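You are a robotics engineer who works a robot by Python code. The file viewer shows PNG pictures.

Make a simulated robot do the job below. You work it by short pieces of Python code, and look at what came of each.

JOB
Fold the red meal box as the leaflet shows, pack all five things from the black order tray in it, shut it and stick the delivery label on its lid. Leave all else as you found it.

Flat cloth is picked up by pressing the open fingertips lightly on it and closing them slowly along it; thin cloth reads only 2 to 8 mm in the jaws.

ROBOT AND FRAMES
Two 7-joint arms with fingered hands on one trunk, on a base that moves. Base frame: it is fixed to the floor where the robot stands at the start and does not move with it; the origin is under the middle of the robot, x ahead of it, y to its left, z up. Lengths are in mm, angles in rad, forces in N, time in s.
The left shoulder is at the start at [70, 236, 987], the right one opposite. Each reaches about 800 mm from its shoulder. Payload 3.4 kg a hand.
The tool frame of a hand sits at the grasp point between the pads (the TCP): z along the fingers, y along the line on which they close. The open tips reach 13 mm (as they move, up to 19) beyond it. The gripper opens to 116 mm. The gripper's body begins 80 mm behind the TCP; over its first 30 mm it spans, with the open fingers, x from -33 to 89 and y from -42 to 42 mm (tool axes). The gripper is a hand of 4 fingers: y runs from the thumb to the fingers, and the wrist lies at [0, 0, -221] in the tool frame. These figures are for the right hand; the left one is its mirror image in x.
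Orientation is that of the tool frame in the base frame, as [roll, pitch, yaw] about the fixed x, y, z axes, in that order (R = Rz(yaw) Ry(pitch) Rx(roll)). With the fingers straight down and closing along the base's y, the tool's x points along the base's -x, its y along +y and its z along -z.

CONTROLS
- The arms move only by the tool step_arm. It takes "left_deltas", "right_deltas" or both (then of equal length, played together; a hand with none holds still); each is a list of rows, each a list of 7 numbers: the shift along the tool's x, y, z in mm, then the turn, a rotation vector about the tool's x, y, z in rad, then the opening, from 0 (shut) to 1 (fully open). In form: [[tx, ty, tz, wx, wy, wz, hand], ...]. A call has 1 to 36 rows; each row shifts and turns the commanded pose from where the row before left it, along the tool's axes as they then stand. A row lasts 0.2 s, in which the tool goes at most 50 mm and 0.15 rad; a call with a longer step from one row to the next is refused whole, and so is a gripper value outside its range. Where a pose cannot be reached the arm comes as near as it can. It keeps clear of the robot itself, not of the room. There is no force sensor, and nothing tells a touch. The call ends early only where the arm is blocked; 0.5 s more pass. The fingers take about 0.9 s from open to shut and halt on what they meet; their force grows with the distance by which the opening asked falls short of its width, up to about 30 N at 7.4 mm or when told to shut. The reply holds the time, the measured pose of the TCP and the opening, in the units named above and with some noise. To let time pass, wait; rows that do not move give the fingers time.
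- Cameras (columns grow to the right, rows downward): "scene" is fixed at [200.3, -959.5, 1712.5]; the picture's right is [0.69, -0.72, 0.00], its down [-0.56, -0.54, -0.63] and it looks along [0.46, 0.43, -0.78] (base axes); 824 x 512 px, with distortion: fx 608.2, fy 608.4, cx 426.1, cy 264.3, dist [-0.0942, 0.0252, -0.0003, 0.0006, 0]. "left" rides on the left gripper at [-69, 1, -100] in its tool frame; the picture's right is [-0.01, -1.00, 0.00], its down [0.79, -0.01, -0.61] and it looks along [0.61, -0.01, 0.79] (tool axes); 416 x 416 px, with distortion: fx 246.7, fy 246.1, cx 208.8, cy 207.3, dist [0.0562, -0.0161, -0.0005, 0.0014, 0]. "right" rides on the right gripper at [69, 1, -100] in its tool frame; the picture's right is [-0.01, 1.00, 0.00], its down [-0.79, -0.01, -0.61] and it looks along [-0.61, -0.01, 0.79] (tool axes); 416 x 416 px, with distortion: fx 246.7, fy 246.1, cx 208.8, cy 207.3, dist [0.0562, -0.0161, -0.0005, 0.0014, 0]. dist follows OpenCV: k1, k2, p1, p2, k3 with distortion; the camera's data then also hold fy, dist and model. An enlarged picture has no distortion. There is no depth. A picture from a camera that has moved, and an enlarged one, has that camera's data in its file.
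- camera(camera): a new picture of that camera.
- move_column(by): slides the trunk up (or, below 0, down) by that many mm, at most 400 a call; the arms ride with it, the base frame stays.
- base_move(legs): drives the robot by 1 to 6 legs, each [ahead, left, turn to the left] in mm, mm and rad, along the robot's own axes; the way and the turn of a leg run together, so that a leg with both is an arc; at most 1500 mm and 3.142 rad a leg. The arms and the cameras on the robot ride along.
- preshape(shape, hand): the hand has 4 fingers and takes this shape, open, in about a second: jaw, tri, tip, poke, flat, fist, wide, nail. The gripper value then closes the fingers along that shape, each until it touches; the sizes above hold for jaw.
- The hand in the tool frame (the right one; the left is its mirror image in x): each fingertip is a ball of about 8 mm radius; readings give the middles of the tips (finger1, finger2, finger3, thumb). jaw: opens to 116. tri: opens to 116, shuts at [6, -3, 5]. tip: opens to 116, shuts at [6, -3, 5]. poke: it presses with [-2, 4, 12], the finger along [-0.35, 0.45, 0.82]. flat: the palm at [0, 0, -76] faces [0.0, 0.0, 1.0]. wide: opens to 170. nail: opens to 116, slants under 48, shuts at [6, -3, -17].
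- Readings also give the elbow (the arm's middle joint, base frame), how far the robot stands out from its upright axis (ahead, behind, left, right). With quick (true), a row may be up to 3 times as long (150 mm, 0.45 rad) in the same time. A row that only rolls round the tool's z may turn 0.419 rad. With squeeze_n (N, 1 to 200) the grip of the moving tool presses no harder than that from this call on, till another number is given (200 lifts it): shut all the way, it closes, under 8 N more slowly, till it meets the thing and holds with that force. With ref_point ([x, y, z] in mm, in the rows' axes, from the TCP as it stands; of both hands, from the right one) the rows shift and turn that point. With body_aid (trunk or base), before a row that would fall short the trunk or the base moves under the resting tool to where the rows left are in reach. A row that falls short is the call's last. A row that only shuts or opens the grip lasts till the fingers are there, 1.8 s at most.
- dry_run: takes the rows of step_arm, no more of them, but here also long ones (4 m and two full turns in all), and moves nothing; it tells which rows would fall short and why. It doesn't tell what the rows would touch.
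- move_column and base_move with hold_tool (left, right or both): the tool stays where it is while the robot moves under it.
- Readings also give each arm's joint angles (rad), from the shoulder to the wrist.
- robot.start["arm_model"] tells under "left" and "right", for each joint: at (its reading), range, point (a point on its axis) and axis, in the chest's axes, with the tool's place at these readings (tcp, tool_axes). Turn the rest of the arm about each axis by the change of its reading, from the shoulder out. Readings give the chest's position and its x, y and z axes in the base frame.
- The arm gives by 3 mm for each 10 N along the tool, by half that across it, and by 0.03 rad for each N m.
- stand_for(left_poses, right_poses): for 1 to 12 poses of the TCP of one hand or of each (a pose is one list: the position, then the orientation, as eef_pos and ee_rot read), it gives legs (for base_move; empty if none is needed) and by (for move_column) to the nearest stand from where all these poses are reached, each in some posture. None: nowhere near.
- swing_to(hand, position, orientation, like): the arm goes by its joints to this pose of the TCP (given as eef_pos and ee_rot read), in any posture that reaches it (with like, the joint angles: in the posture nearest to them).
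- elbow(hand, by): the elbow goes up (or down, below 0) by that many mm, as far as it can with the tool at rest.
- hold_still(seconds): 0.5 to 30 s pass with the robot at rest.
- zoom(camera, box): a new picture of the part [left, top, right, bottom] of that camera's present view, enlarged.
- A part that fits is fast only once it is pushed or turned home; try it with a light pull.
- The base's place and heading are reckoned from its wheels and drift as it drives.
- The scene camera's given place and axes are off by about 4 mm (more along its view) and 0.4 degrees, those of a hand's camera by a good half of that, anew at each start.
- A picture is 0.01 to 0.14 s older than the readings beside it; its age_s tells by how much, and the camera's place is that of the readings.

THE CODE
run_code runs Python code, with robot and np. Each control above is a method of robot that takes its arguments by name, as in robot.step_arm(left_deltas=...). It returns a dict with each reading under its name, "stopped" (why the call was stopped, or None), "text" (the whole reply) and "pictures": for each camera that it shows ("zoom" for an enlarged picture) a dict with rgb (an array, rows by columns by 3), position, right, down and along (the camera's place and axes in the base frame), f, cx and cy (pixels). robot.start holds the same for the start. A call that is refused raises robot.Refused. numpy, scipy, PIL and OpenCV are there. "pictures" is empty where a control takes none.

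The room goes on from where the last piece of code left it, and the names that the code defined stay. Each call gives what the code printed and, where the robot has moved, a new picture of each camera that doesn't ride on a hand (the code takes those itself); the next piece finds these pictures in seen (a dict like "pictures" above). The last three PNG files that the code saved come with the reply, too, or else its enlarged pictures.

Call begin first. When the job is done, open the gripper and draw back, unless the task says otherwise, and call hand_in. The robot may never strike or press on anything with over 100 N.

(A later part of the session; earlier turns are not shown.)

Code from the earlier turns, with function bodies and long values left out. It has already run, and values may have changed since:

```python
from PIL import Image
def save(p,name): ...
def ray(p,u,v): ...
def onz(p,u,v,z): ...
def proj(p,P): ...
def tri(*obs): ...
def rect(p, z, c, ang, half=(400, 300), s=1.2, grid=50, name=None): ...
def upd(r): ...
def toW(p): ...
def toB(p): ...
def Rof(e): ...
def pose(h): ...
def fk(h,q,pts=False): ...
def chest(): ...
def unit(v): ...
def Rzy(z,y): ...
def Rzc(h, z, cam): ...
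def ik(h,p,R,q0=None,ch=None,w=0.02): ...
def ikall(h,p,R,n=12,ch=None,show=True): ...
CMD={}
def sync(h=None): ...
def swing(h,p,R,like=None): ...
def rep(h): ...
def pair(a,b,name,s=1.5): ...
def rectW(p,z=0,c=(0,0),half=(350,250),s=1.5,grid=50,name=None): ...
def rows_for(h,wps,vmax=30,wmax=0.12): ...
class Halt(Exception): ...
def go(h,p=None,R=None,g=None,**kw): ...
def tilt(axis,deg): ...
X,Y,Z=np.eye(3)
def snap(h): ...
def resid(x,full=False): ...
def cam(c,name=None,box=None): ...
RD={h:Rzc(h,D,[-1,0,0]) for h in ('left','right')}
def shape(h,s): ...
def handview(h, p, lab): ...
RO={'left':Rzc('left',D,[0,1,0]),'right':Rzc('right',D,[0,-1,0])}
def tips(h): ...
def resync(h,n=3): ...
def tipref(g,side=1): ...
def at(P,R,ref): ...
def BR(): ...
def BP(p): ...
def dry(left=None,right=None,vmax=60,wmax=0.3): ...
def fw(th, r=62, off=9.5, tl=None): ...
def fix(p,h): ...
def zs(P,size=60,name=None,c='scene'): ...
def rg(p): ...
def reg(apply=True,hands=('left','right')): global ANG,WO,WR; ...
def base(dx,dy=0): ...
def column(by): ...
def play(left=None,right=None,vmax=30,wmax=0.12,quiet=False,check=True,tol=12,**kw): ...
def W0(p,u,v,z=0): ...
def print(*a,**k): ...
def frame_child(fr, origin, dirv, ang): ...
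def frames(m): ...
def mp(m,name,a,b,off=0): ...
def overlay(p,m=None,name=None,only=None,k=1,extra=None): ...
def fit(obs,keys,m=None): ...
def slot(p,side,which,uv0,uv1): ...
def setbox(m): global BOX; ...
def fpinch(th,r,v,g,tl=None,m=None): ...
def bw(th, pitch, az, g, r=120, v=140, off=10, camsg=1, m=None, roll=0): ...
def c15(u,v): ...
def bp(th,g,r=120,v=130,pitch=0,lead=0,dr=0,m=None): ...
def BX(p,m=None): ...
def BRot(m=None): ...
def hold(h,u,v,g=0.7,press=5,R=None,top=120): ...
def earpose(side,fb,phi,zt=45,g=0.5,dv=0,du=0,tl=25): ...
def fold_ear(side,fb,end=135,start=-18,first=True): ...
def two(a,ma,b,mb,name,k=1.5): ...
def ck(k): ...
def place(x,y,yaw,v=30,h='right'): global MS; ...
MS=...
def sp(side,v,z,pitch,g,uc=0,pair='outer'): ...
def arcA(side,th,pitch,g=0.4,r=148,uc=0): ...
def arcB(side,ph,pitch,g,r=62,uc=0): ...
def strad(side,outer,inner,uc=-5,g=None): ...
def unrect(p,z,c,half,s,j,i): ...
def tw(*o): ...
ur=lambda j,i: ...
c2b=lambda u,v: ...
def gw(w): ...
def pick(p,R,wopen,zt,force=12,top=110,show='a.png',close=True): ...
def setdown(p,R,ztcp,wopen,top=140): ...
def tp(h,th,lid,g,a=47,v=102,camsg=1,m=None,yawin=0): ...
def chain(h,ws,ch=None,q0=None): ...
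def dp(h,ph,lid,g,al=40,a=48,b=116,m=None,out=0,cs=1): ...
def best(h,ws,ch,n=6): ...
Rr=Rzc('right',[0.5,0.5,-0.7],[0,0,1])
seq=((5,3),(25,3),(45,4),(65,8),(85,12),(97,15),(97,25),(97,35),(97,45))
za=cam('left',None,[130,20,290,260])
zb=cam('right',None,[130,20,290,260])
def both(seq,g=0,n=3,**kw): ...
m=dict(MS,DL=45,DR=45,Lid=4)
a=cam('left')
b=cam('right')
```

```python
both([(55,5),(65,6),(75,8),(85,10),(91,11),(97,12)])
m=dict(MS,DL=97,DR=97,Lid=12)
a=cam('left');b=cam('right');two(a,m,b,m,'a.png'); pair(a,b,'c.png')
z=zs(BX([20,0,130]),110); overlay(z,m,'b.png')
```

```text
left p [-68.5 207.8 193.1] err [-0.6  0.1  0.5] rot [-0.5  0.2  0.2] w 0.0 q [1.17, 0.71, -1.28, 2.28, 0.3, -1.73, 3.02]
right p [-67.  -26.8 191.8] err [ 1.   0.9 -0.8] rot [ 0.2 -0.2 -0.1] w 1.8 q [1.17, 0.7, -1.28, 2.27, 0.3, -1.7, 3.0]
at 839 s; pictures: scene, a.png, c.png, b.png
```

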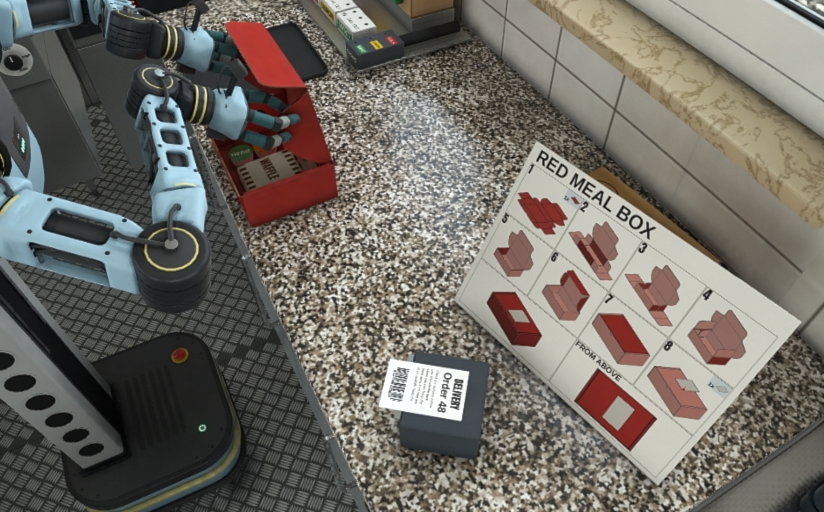

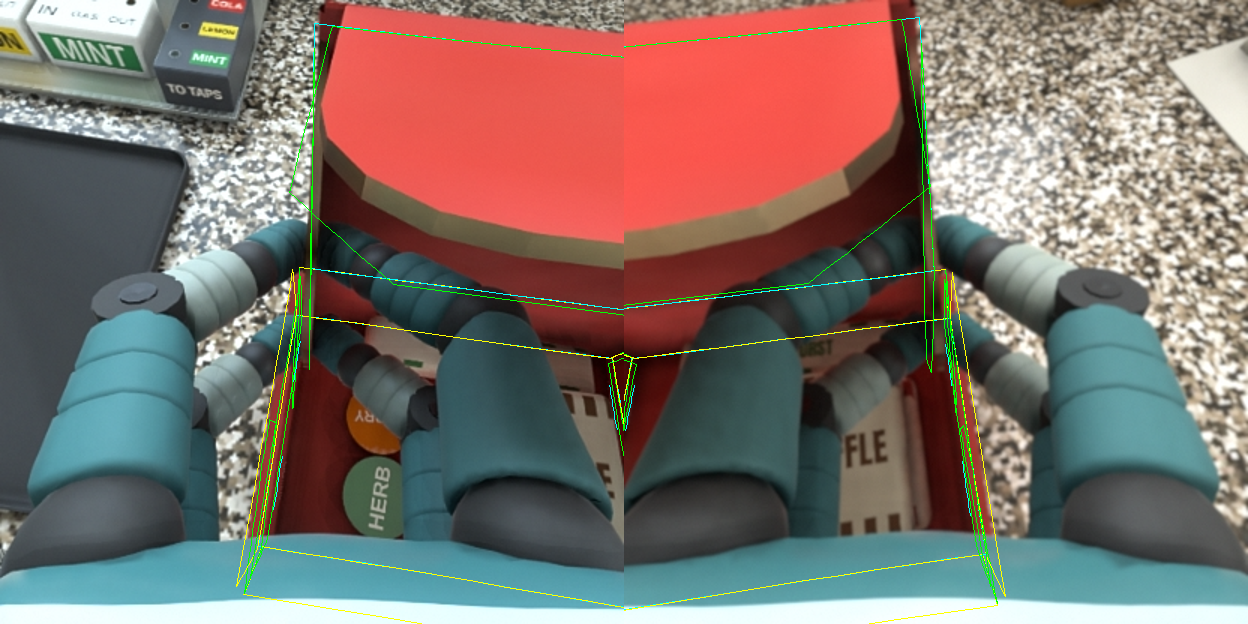

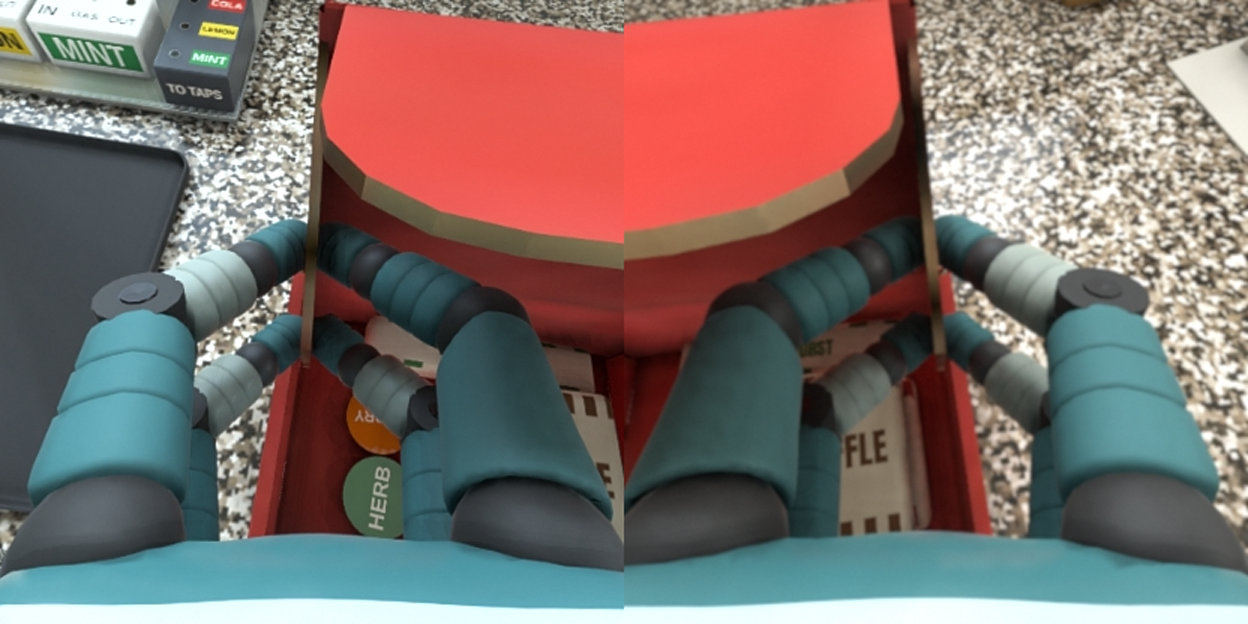

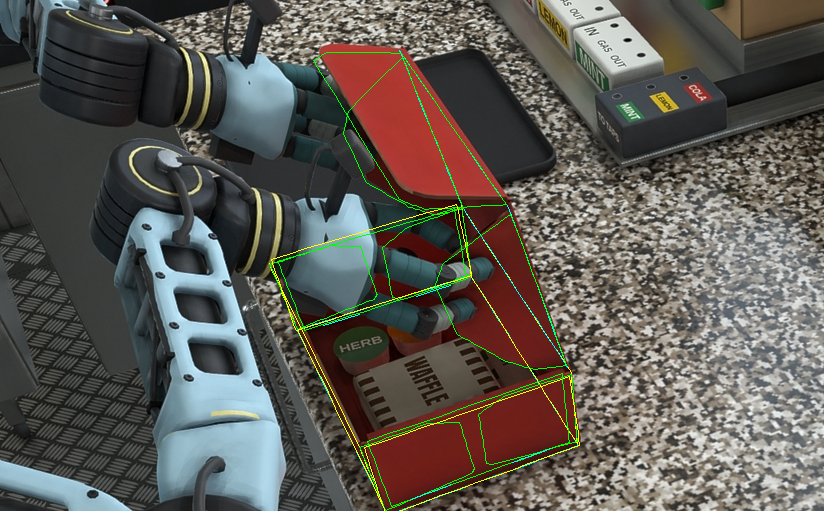

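```python
both([(97,16),(97,20),(97,24),(97,28)],n=2)
m=dict(MS,DL=95,DR=95,Lid=28)
a=cam('left');b=cam('right'); pair(a,b,'c.png')
z=zs(BX([20,0,110]),90,'a.png'); overlay(z,m,'b.png')
```

```text
left p [-97.5 207.2 169.7] err [-2.  -0.5  0.5] rot [-0.3 -0.  -0. ] w 0.0 q [0.81, 0.72, -1.31, 2.38, -0.34, -1.67, 3.02]
right p [-97.1 -29.  169.2] err [-1.6 -1.3  0. ] rot [ 0.2 -0.2  0.2] w 1.8 q [0.82, 0.73, -1.32, 2.37, -0.34, -1.64, 3.02]
at 842 s; pictures: scene, c.png, a.png, b.png
```

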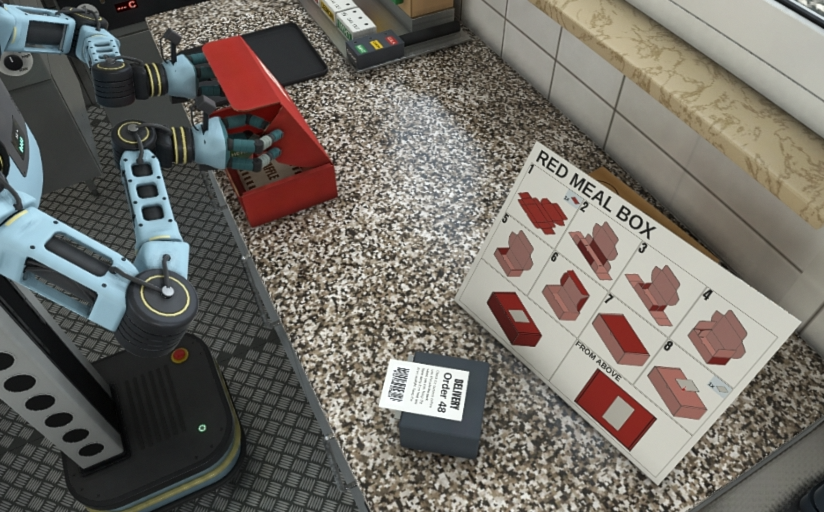

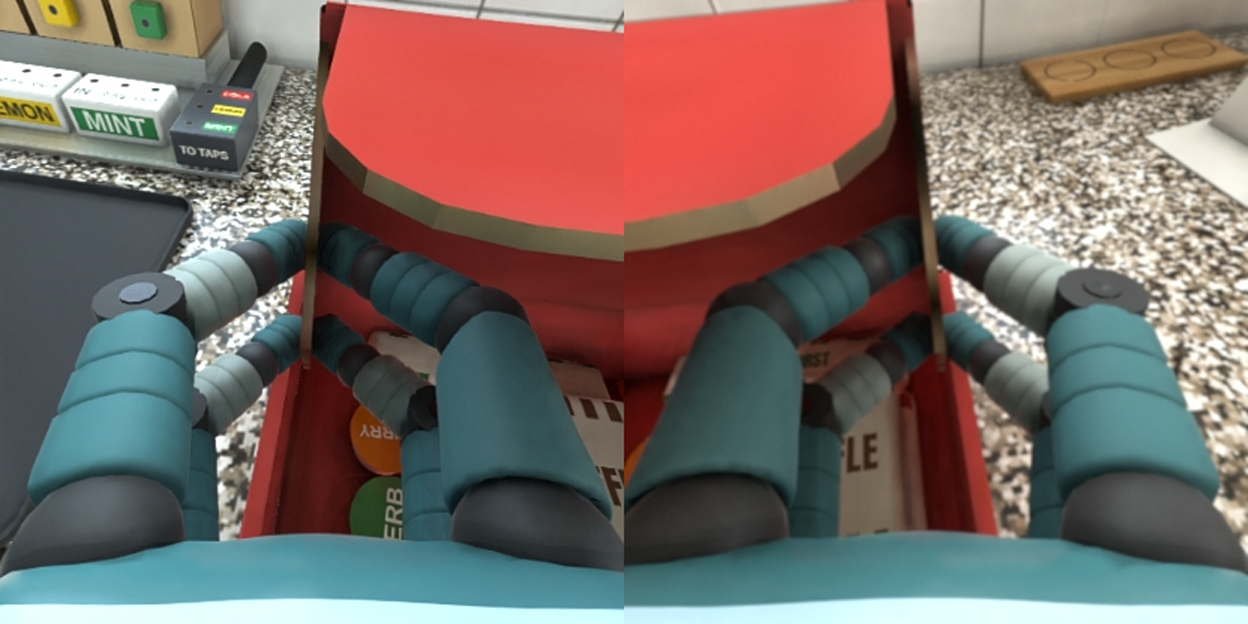

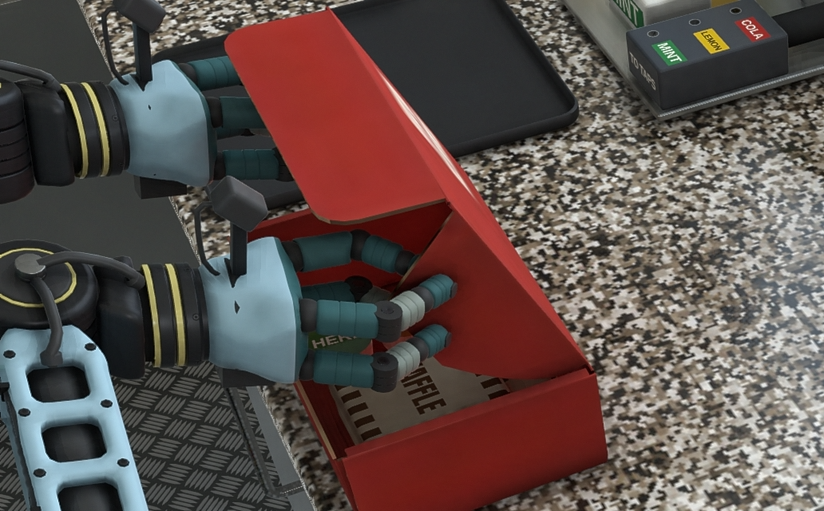

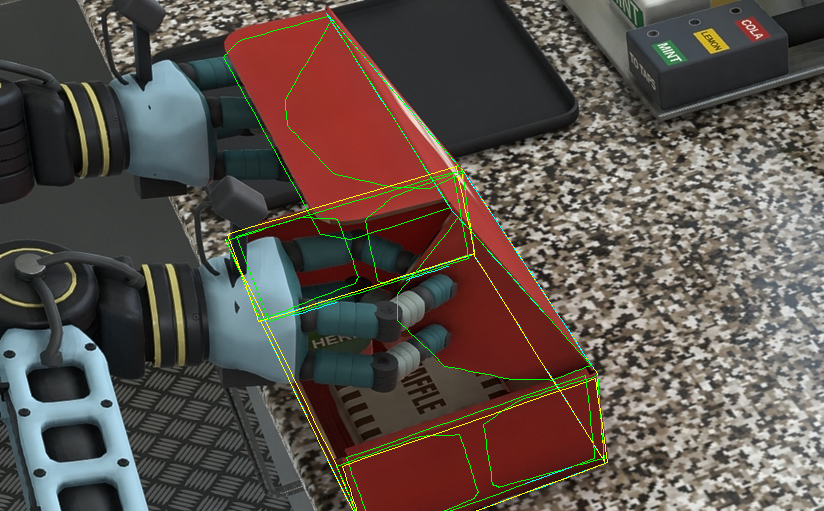

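```python
both([(97,32),(96,36),(95,40),(95,43)],n=2)
m=dict(MS,DL=93,DR=93,Lid=42)
a=cam('left');b=cam('right'); pair(a,b,'c.png')
z=zs(BX([20,0,110]),90,'a.png'); overlay(z,m,'b.png')
```

```text
left p [-115.9  210.7  141.7] err [-1.2  1.2  0.7] rot [-0.2 -0.  -0. ] w 0.0 q [0.22, 0.66, -1.07, 2.28, -1.01, -1.31, 3.01]
right p [-114.6  -28.7  142.1] err [0.1 0.8 1.1] rot [ 0.1 -0.2  0.2] w 2.1 q [0.21, 0.66, -1.05, 2.27, -1.0, -1.26, 3.01]
at 844 s; pictures: scene, c.png, a.png, b.png
```

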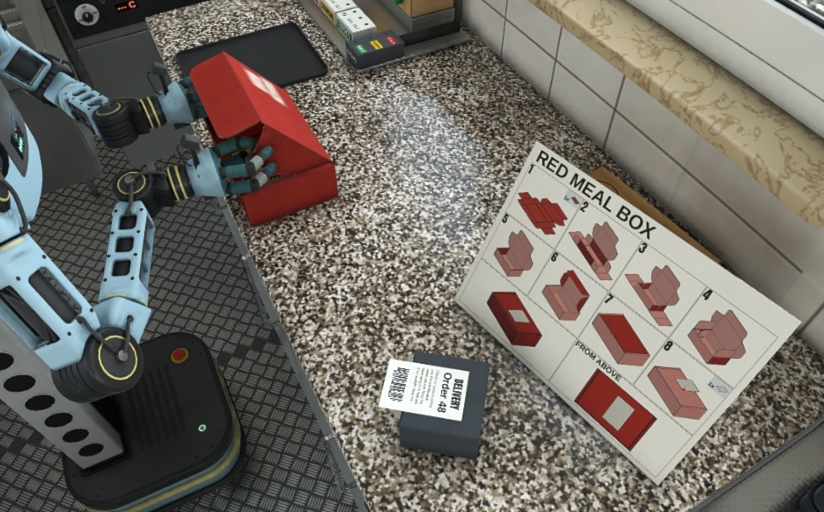

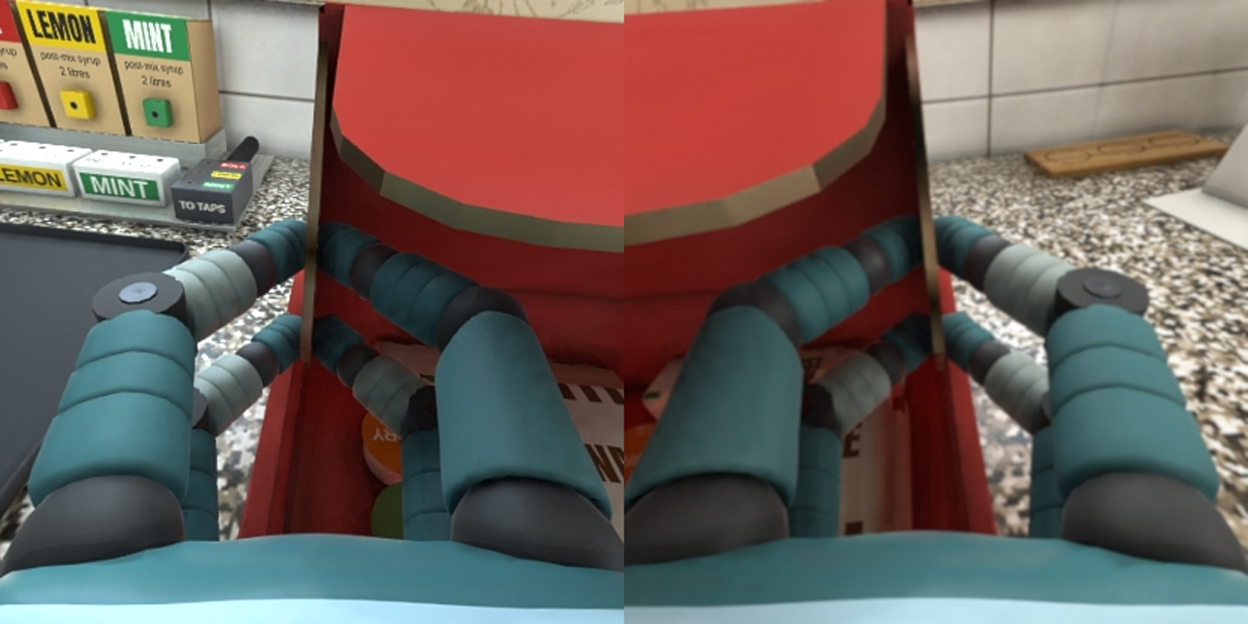

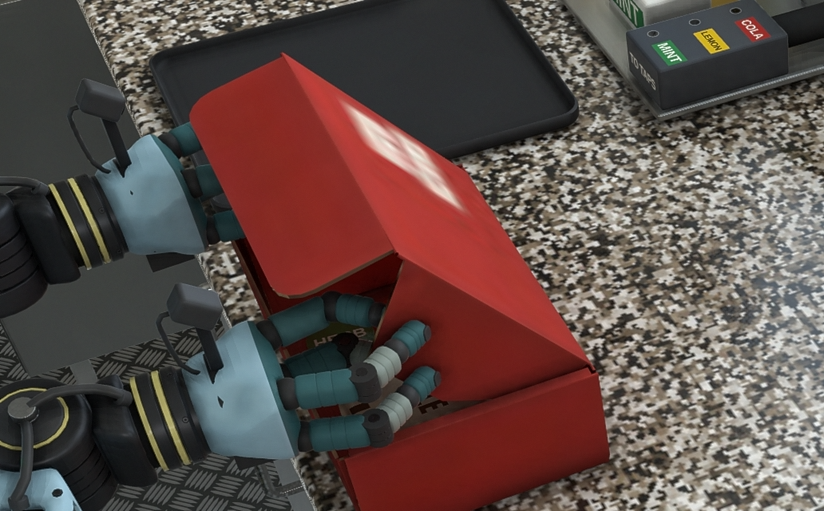

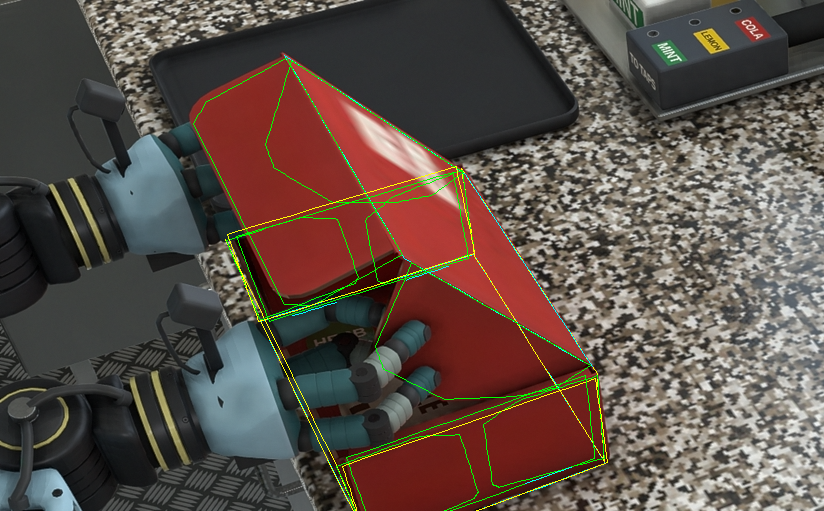

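```python
play(right=[(None,None,0.18,3)],squeeze_n=200,quiet=True)
w=dp('right',94,43,0.18,out=52)
play(right=[dp('right',94,43,0.18,out=20),(w[0]+[0,0,5],w[1])],vmax=10)
b=cam('right'); z=zs(BX([20,0,110]),90,'a.png')
play(right=[(CMD['right'][0]+[-5,-120,4],)],vmax=15)
a=cam('left'); pair(a,b,'c.png')
z=zs(BX([20,0,110]),90,'b.png')
```

```text
right p [-165.2  -28.5  145.6] err [ 1.5 -0.9 -0.4] rot [-0.  -0.2  0.2] w 20.5 q [0.07, 0.69, -1.07, 2.42, -1.13, -1.3, 2.95]
Traceback (most recent call last):
  File "code142", line 5, in <module>
    play(right=[(CMD['right'][0]+[-5,-120,4],)],vmax=15)
    ~~~~^^^^^^^^^^^^^^^^^^^^^^^^^^^^^^^^^^^^^^^^^^^^^^^^
  File "code37", line 13, in play
    if 'short' in t: raise Halt('dry (chunk %d): '%i+t[:600])
                     ^^^^^^^^^^^^^^^^^^^^^^^^^^^^^^^^^^^^^^^^
Halt: dry (chunk 0): right hand would fall short: row 5, 6, 7, 8 (row 5: joint 4, 7 at its end (1 is at the shoulder); short by 12.0 mm and 0.0 rad; the last pose is in reach with the trunk moved by 50.0 mm; with body_aid the robot looks for a place from which the rows are in reach)
right fingertips at the last pose, as now bent (base frame): [[492.0, -323.0, 1045.0], [493.0, -321.0, 1007.0], [506.0, -288.0, 1009.0], [505.0, -290.0, 1047.0]]
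at 847 s; pictures: scene, a.png
```

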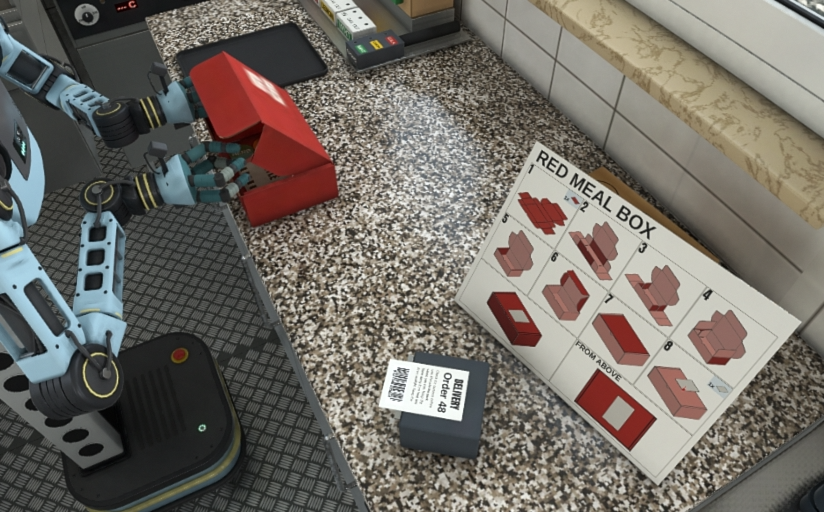

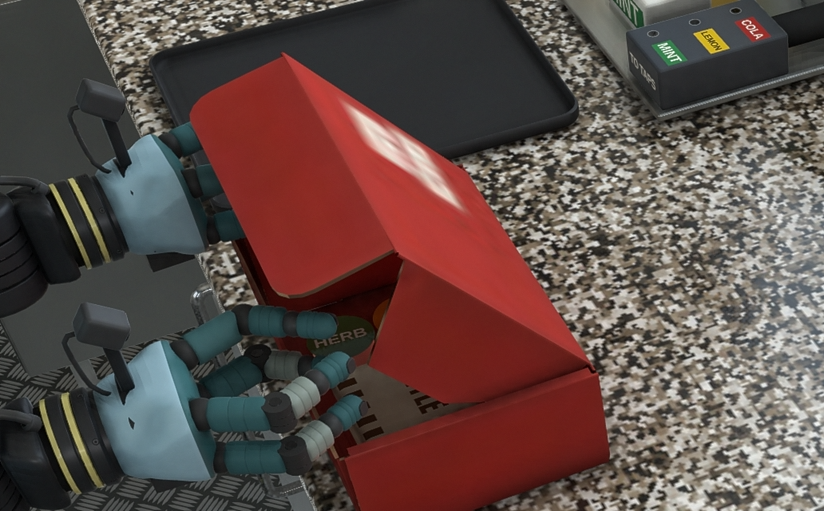

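```python
p0,R0=CMD['right']
Rp=tilt(Y,-15)@RD['right']
def lidpt(lid,b,v,off=0,m=None): return mp(dict(m or MS,Lid=lid),'Lid',b,v,-off)
print(lidpt(42,150,-20,9.3), np.round(RD['right'],2), np.round(RO['right'],2))
tipc=np.array([19*np.sign(Rp[:,0]@[-1,0,0]),0,5.])
Pc=at(lidpt(42,148,-25,9.3),Rp,tipc); print(Pc)
ws=[(p0+[0,-45,2],tilt(Z,8)@R0),(p0+[5,-115,10],tilt(Z,35)@R0),(p0+[30,-150,90],Rzc('right',[0.6,0.45,-0.65],[0,-0.5,1])),(p0+[40,-110,130],tilt(Y,-20)@RO['right']),(Pc+[0,-40,70],Rp),(Pc,Rp),(at(lidpt(68,148,-25,9.3),Rp,tipc),Rp)]
dry(right=ws,vmax=100,wmax=0.3)
```

```text
[-85.7  70.  205.3] [[-1.  0.  0.]
 [ 0.  1.  0.]
 [ 0.  0. -1.]] [[ 0. -1.  0.]
 [-1. -0.  0.]
 [ 0. -0. -1.]]
[-67.4  65.  213.5]
right 20 right hand would fall short: row 1, 2, 3, 4, 5, 6, 7, 8, 9, 10, 11, 12, 13, 14, 15, 16, 17, 18, 19, 20 (row 1: joint 4, 7 at its end (1 is at the shoulder); short by 12.0 mm and 0.035 rad; another posture of the arm reaches the last pose; with body_aid the robot looks for a place from which the rows are in reach)
right fingertips at the last pose, as now bent (base frame): [[604.0, -96.0, 1032.0], [639.0, -107.0, 1042.0], [628.0, -142.0, 1041.0], [593.0, -131.0, 1031.0]]
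at 847 s; pictures: scene
```

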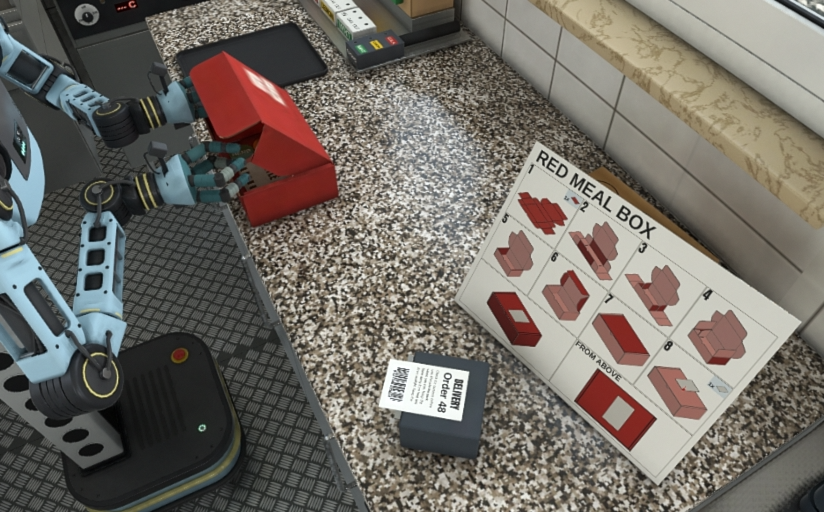

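```python
sh=chest()[0]+[70,-236,0]
def wr(w): return np.linalg.norm(w[0]-221*w[1][:,2]-sh)
for up in (4,8):
    Ru=tilt(Y,-up)@R0
    ws=[(p0+[0,-10,2],tilt(Z,10)@Ru),(p0+[2,-30,3],tilt(Z,25)@Ru),(p0+[8,-80,5],tilt(Z,42)@Ru),(p0+[40,-130,30],tilt(Z,50)@R0),(p0+[70,-150,100],Rzc('right',[0.5,0.55,-0.65],[0,-0.5,1])),(p0+[70,-110,140],tilt(Y,-20)@RO['right']),(Pc+[0,-40,70],Rp),(Pc,Rp),(at(lidpt(68,148,-25,9.3),Rp,tipc),Rp)]
    print([round(wr(w)) for w in ws]); dry(right=ws,vmax=100,wmax=0.3)
```

```text
[246, 242, 286, 333, 353, 384, 460, 456, 409]
right 21 right hand would fall short: row 5, 6, 7, 8, 9, 10, 11, 12, 13, 14, 15, 16, 17, 18, 19, 20, 21 (row 5: joint 1, 7 at its end (1 is at the shoulder); short by 11.0 mm and 0.122 rad; another posture of the arm reaches the last pose; with body_aid the robot looks for a place from which the rows are in reach)
right fingertips at the last pose, as now bent (base frame): [[604.0, -96.0, 1032.0], [639.0, -107.0, 1042.0], [628.0, -142.0, 1041.0], [593.0, -131.0, 1031.0]]
[259, 255, 296, 333, 353, 384, 460, 456, 409]
right 21 right hand would fall short: row 5, 6, 7, 8, 9, 10, 11, 12, 13, 14, 15, 16, 17, 18, 19, 20, 21 (row 5: joint 1, 7 at its end (1 is at the shoulder); short by 11.0 mm and 0.122 rad; another posture of the arm reaches the last pose; with body_aid the robot looks for a place from which the rows are in reach)
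right fingertips at the last pose, as now bent (base frame): [[604.0, -96.0, 1032.0], [639.0, -107.0, 1042.0], [628.0, -142.0, 1041.0], [593.0, -131.0, 1031.0]]
at 847 s; pictures: scene
```

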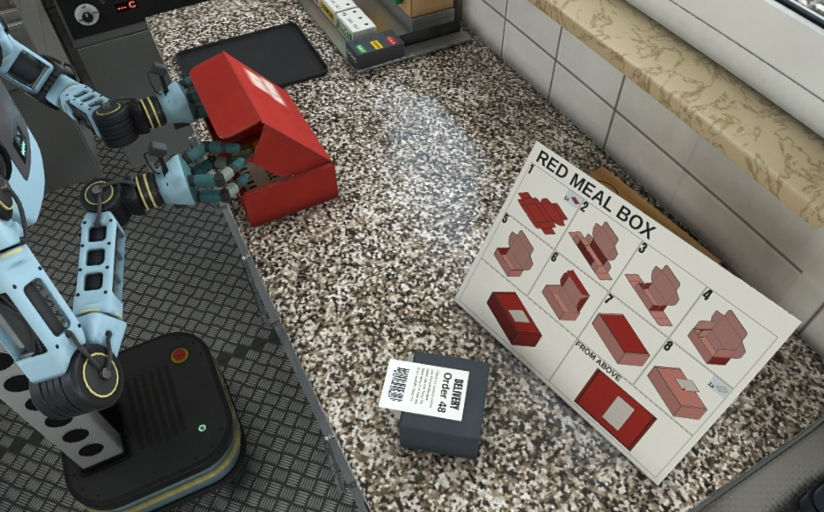

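```python
Ru=tilt(Y,-6)@R0
wA=[(p0+[0,-10,2],tilt(Z,10)@Ru),(p0+[2,-30,3],tilt(Z,25)@Ru),(p0+[8,-85,5],tilt(Z,38)@Ru)]
chain('right',wA)
for roll in (-50,50):
    Rm=tilt(Z,38)@R0@tilt(Z,roll)
    ws=wA+[(p0+[35,-110,25],Rm),(p0+[70,-130,90],Rzc('right',[0.75,0.3,-0.6],[0,-1,0.3])),(p0+[70,-110,140],tilt(Y,-20)@RO['right']),(Pc+[0,-40,70],Rp),(Pc,Rp),(at(lidpt(68,148,-25,9.3),Rp,tipc),Rp)]
    print(roll,np.round(Rm[:,0],2)); dry(right=ws,vmax=100,wmax=0.3)
```

```text
right [-167.  -38.  148.] [-0.75, -0.09, -0.31, 2.44, -0.18, -0.04, 1.53] e 0.0 0.0 m 0.08 el [-687. -107.  109.]
   right [-165.  -58.  149.] [-0.66, 0.38, -0.11, 2.45, 0.7, -0.06, 1.15] e 0.0 0.0 m 0.06 el [-656. -240.  107.]
   right [-159. -113.  151.] [-0.77, 1.05, 0.13, 2.31, 0.71, 0.32, 1.72] e 0.0 0.0 m 0.2 el [-596. -381.  212.]
-50 [-0.4  0.6  0.7]
right 26 right hand would fall short: row 10, 11, 12, 13, 14, 15, 16, 17, 18, 19, 20, 21, 22, 23, 24, 25, 26 (row 10: joint 4 at its end (1 is at the shoulder); short by 7.0 mm and 0.244 rad; another posture of the arm reaches the last pose; with body_aid the robot looks for a place from which the rows are in reach)
right fingertips at the last pose, as now bent (base frame): [[603.0, -96.0, 1033.0], [638.0, -107.0, 1043.0], [628.0, -142.0, 1042.0], [593.0, -131.0, 1032.0]]
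50 [ 0.5 -0.7  0.6]
right 21 right hand would fall short: row 11, 12, 13, 14, 15, 16, 17, 18, 19, 20, 21 (row 11: joint 6, 7 at its end (1 is at the shoulder); short by 12.0 mm and 0.14 rad; another posture of the arm reaches the last pose; with body_aid the robot looks for a place from which the rows are in reach)
right fingertips at the last pose, as now bent (base frame): [[603.0, -96.0, 1032.0], [638.0, -107.0, 1042.0], [628.0, -142.0, 1041.0], [593.0, -131.0, 1031.0]]
at 847 s; pictures: scene
```

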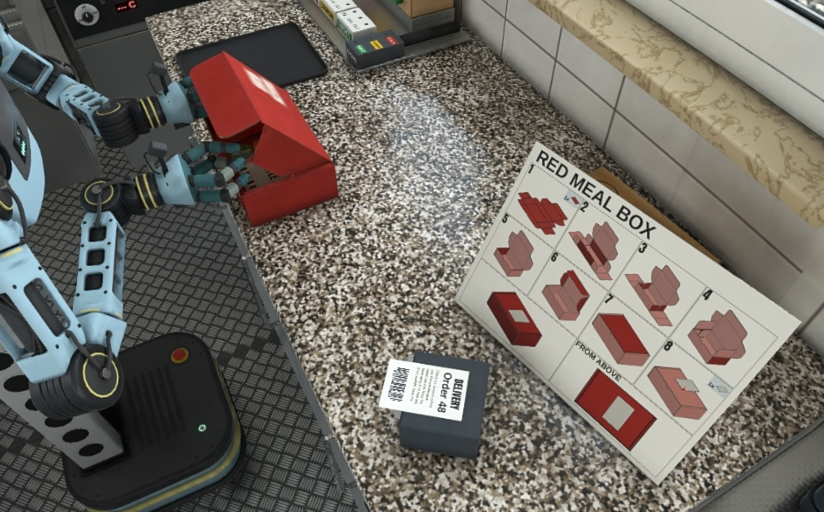

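```python
play(right=wA,vmax=12,wmax=0.08)
p1,R1=CMD['right']
for t in [((-170,-270,190),R1),((-120,-250,200),R1),((-120,-250,230),tilt(Z,40)@tilt(Y,20)@R0)]:
    dry(right=[t],vmax=40)
z=zs(BX([20,0,110]),90,'b.png')
```

```text
right p [-158.5 -112.4  150.8] err [ 0.2  0.2 -0.2] rot [ 0.4 -0.2 -0.2] w 20.6 q [-0.66, 0.61, 0.18, 2.31, -0.78, 0.34, 3.03]
right 5 every row is in reach
right fingertips at the last pose, as now bent (base frame): [[468.0, -440.0, 1085.0], [471.0, -436.0, 1047.0], [460.0, -401.0, 1049.0], [457.0, -405.0, 1087.0]]
right 4 every row is in reach
right fingertips at the last pose, as now bent (base frame): [[521.0, -436.0, 1095.0], [524.0, -432.0, 1058.0], [514.0, -397.0, 1060.0], [511.0, -400.0, 1097.0]]
right 5 right hand would fall short: row 3, 4, 5 (row 3: joint 1, 7 at its end (1 is at the shoulder); short by 15.0 mm and 0.052 rad; another posture of the arm reaches the last pose; with body_aid the robot looks for a place from which the rows are in reach)
right fingertips at the last pose, as now bent (base frame): [[529.0, -432.0, 1123.0], [516.0, -435.0, 1087.0], [506.0, -400.0, 1088.0], [518.0, -397.0, 1124.0]]
at 850 s; pictures: scene, b.png
```

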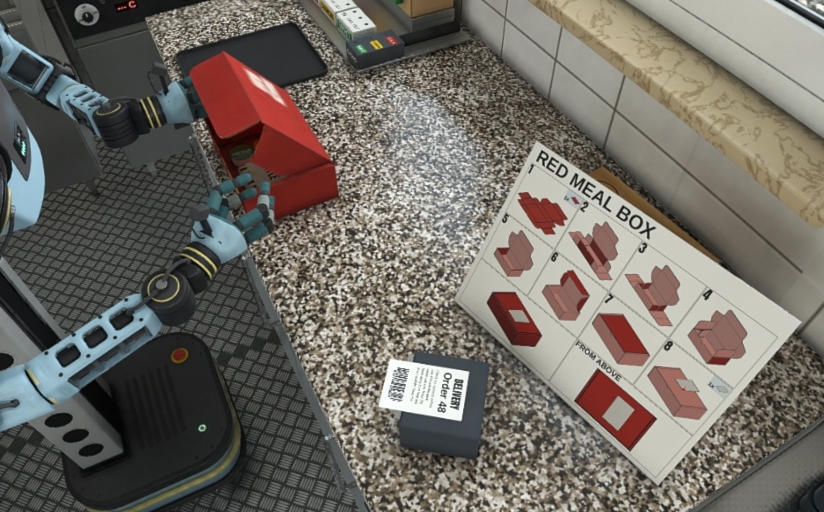

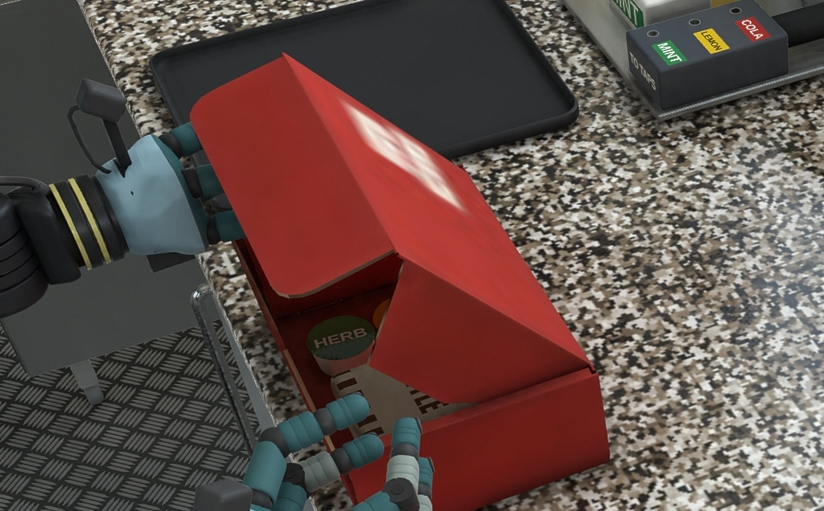

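```python
play(right=[((-150,-310,215),R1)],quiet=True)
Rt=tilt(Y,-15)@RO['right']
ikall('right',(-150,-310,270),Rt)
swing('right',(-150,-310,270),Rt,like=[1.9,1.3,-1.6,1.6,-1.5,1.6,0.3])
dry(right=[(Pc+[0,-60,70],Rp),(Pc,Rp),(at(lidpt(68,148,-25,9.3),Rp,tipc),Rp)],vmax=100,wmax=0.3)
```

```text
right [0.04, 2.03, 0.18, 1.87, -1.16, 1.38, 0.34] margin 0.54 elbow [-501.1 -385.   452.9]
right [-0.07, 1.88, 0.37, 1.87, 1.86, -1.51, -2.76] margin 0.25 elbow [-491.5 -398.9  418.8]
right [1.9, 1.43, -1.43, 1.87, -1.5, 1.77, 0.43] margin 0.24 elbow [-463.7 -409.2  352. ]
right [2.67, -0.34, 2.27, 1.87, 0.85, 1.13, -1.08] margin 0.06 elbow [-384.2  -72.   553.9]
right p [-150.1 -310.4  269.2] err [-0.1 -0.4 -0.8] rot [-0.2  0.1  0.1] w 20.6 q [1.83, 1.44, -1.35, 1.88, -1.5, 1.78, 0.44]
right 8 every row is in reach
right fingertips at the last pose, as now bent (base frame): [[603.0, -96.0, 1033.0], [638.0, -108.0, 1043.0], [628.0, -142.0, 1042.0], [593.0, -131.0, 1032.0]]
at 856 s; pictures: scene
```

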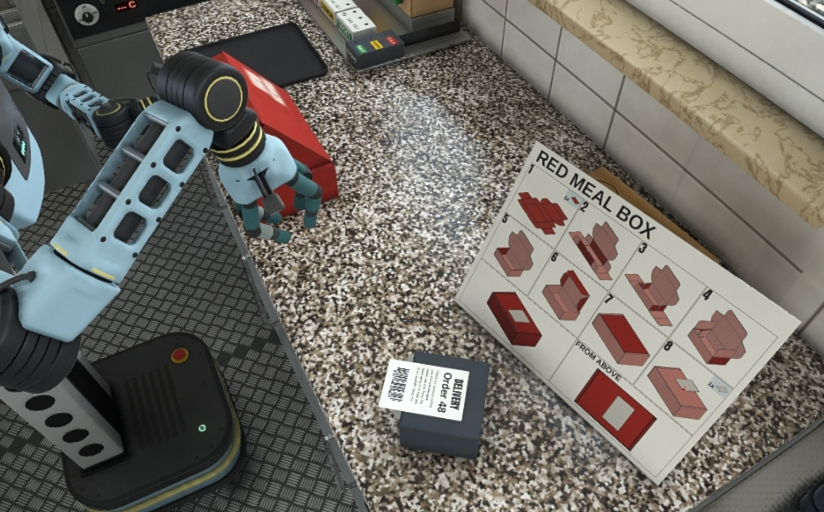

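```python
play(right=[((-100,-150,300),tilt(Z,-45)@Rt,0.1),(Pc+[0,-40,75],Rp,0.1),(Pc+[0,0,40],Rp)],quiet=True); resync('right',2)
play(right=[(Pc+[0,0,40],Rp),(at(lidpt(42,148,-25,12),Rp,tipc),Rp)],vmax=8)
a=cam('left');b=cam('right'); m=dict(MS,DL=92,DR=91,Lid=42); two(a,m,b,m,'a.png')
print(tips('right'), lidpt(42,148,-25,0))
```

```text
right p [-66.   65.4 218.4] err [-0.8  0.4  3.2] rot [0.3 0.2 0. ] w 12.0 q [1.94, 0.32, -1.7, 1.51, -1.46, 1.48, 2.74]
[[-83.7  79.4 210.1]
 [-46.4  79.2 218.9]
 [-46.7  51.9 218.6]
 [-83.3  51.2 209.1]] [-91.7  65.  197.9]
at 863 s; pictures: scene, a.png
```

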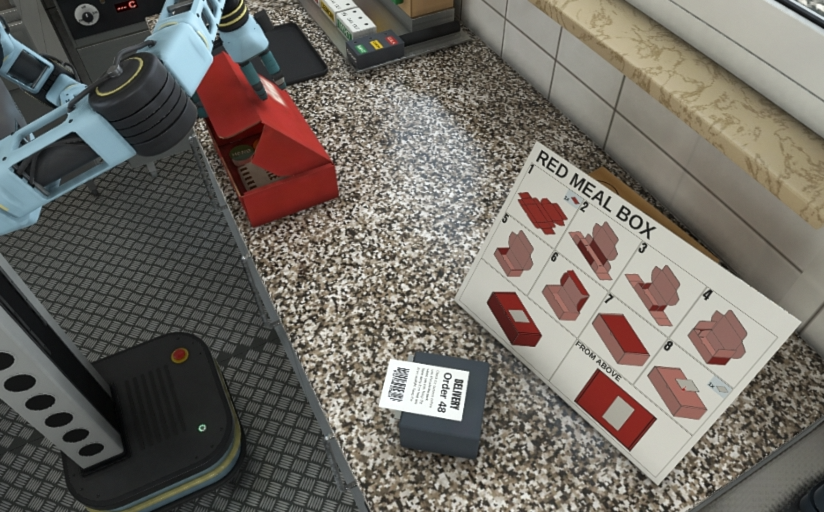

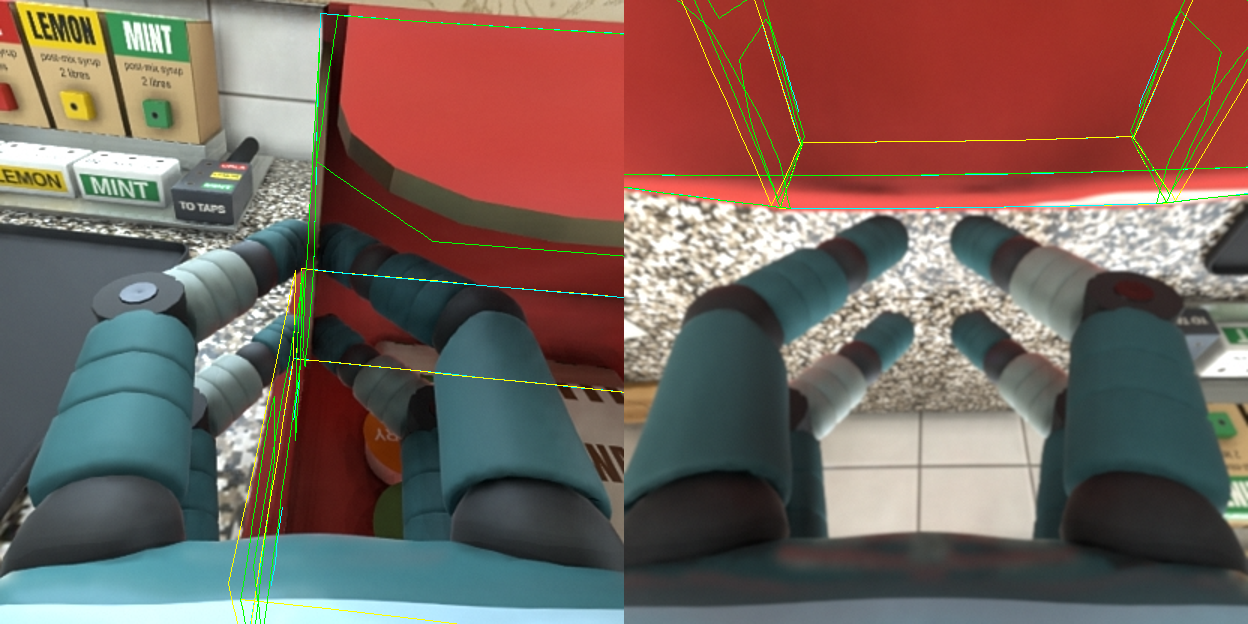

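```python
play(right=[(at(lidpt(42,148,-25,5),Rp,tipc),Rp)],vmax=4)
b=cam('right')
play(left=[(None,None,0.18,3)],quiet=True)
w=dp('left',94,43,0.18,out=52)
play(left=[dp('left',94,43,0.18,out=20),(w[0]+[0,0,5],w[1])],vmax=10)
a=cam('left'); b2=cam('right'); pair(a,b2,'a.png')
pl,Rl0=CMD['left']; Ru=tilt(Y,-6)@Rl0
wL=[(pl+[0,10,2],tilt(Z,-10)@Ru),(pl+[2,30,3],tilt(Z,-25)@Ru),(pl+[8,85,5],tilt(Z,-38)@Ru)]
play(left=wL,vmax=12,wmax=0.08)
play(left=[(CMD['left'][0]+[0,50,15],)],vmax=12)
a=cam('left','c.png'); z=zs(BX([20,0,110]),90,'b.png')
```

```text
right p [-69.2  64.5 214.5] err [ 1.5 -0.5  3.7] rot [ 0.1  0.2 -0. ] w 12.0 q [1.96, 0.32, -1.72, 1.54, -1.44, 1.46, 2.76]
left p [-167.4  207.1  144.7] err [-0.7 -0.5 -1.3] rot [-0.3 -0.2  0.2] w 22.2 q [0.06, 0.68, -1.09, 2.43, -1.15, -1.35, 2.94]
left p [-161.6  294.1  150.8] err [-2.9  1.5 -0.2] rot [-0.  -0.3  0.1] w 21.6 q [-0.71, 0.59, 0.21, 2.35, -0.79, 0.34, 3.02]
left p [-159.   341.7  164.2] err [-0.3 -0.9 -1.8] rot [-0.1 -0.1  0.1] w 21.6 q [-0.8, 0.68, 0.4, 2.3, -0.55, 0.42, 2.94]
at 873 s; pictures: scene, a.png, c.png, b.png
```

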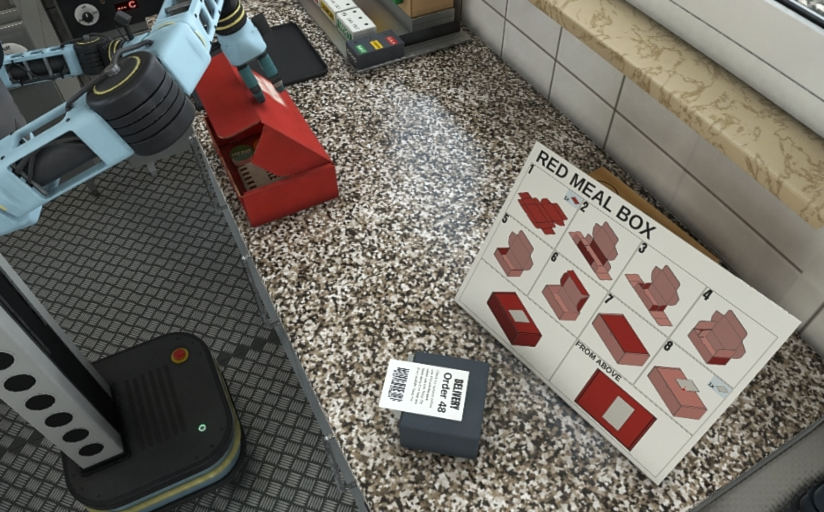

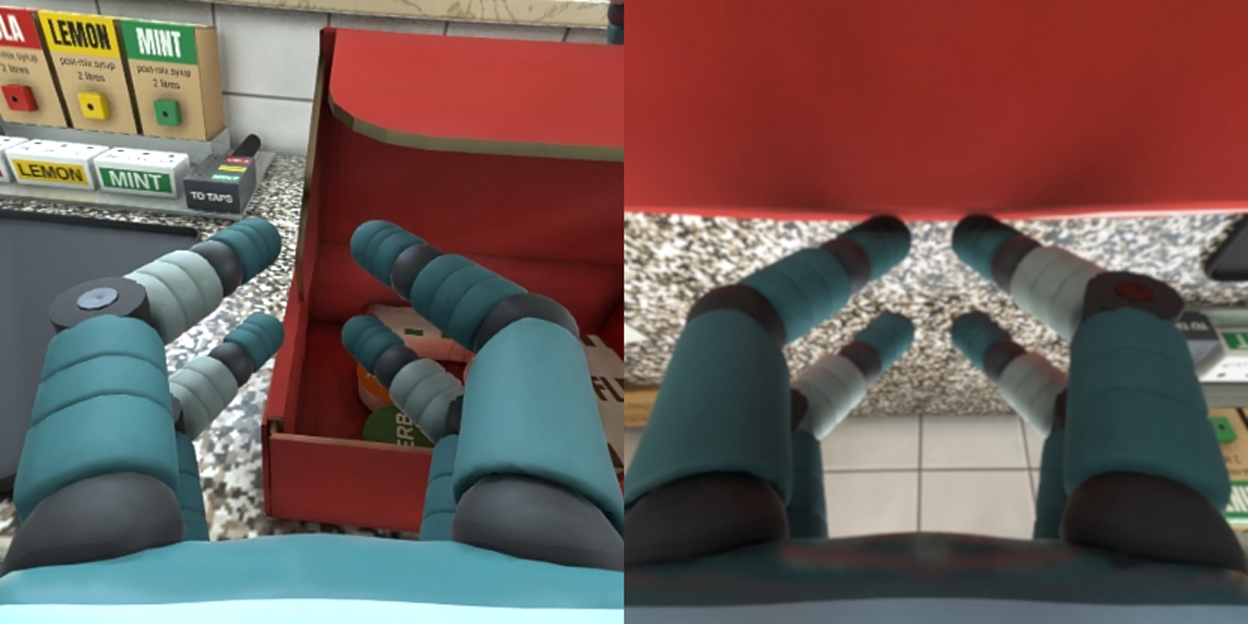

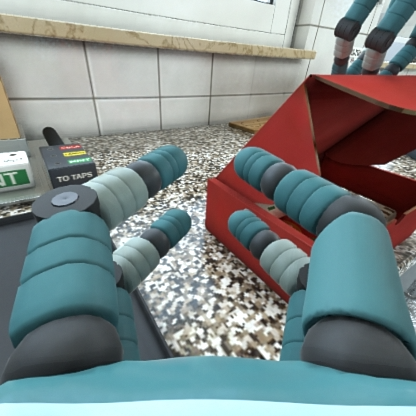

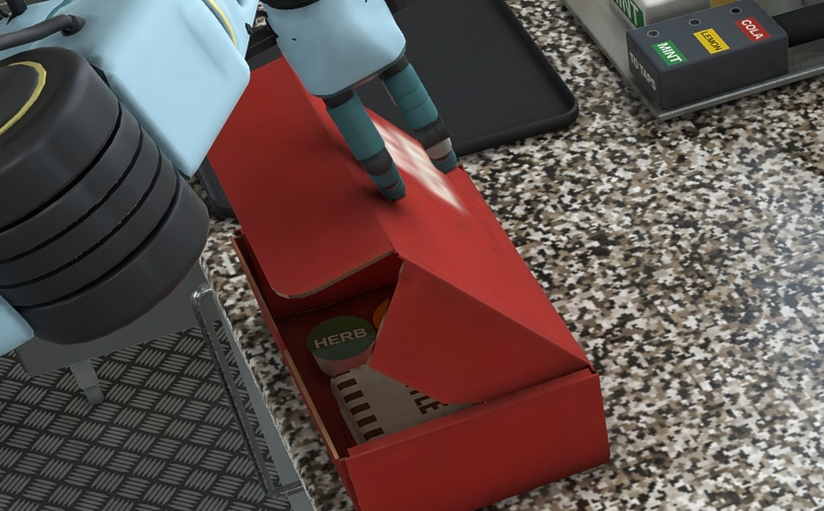

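```python
play(right=[(at(lidpt(l,148,-25,6),Rp,tipc),Rp) for l in(46,50,54,58,61)],vmax=6)
m=dict(MS,DL=89,DR=89,Lid=60)
z=zs(BX([0,0,100]),90); overlay(z,m,'a.png'); a=cam('left')
play(right=[(at(lidpt(l,148,-25,6),Rp,tipc),Rp) for l in(57,53,49,45,42)],vmax=6)
z=zs(BX([0,0,100]),90); overlay(z,m,'b.png'); b=cam('left'); two(a,m,b,m,'c.png')
```

```text
right p [-102.3   66.   179.5] err [1.5 1.  3.3] rot [ 0.1  0.1 -0. ] w 11.4 q [1.93, 0.37, -1.76, 1.72, -1.5, 1.4, 2.89]
right p [-69.4  65.3 213.5] err [0.6 0.3 2.1] rot [ 0.1  0.3 -0. ] w 11.2 q [1.95, 0.32, -1.72, 1.53, -1.45, 1.46, 2.76]
at 879 s; pictures: scene, a.png, b.png, c.png
```

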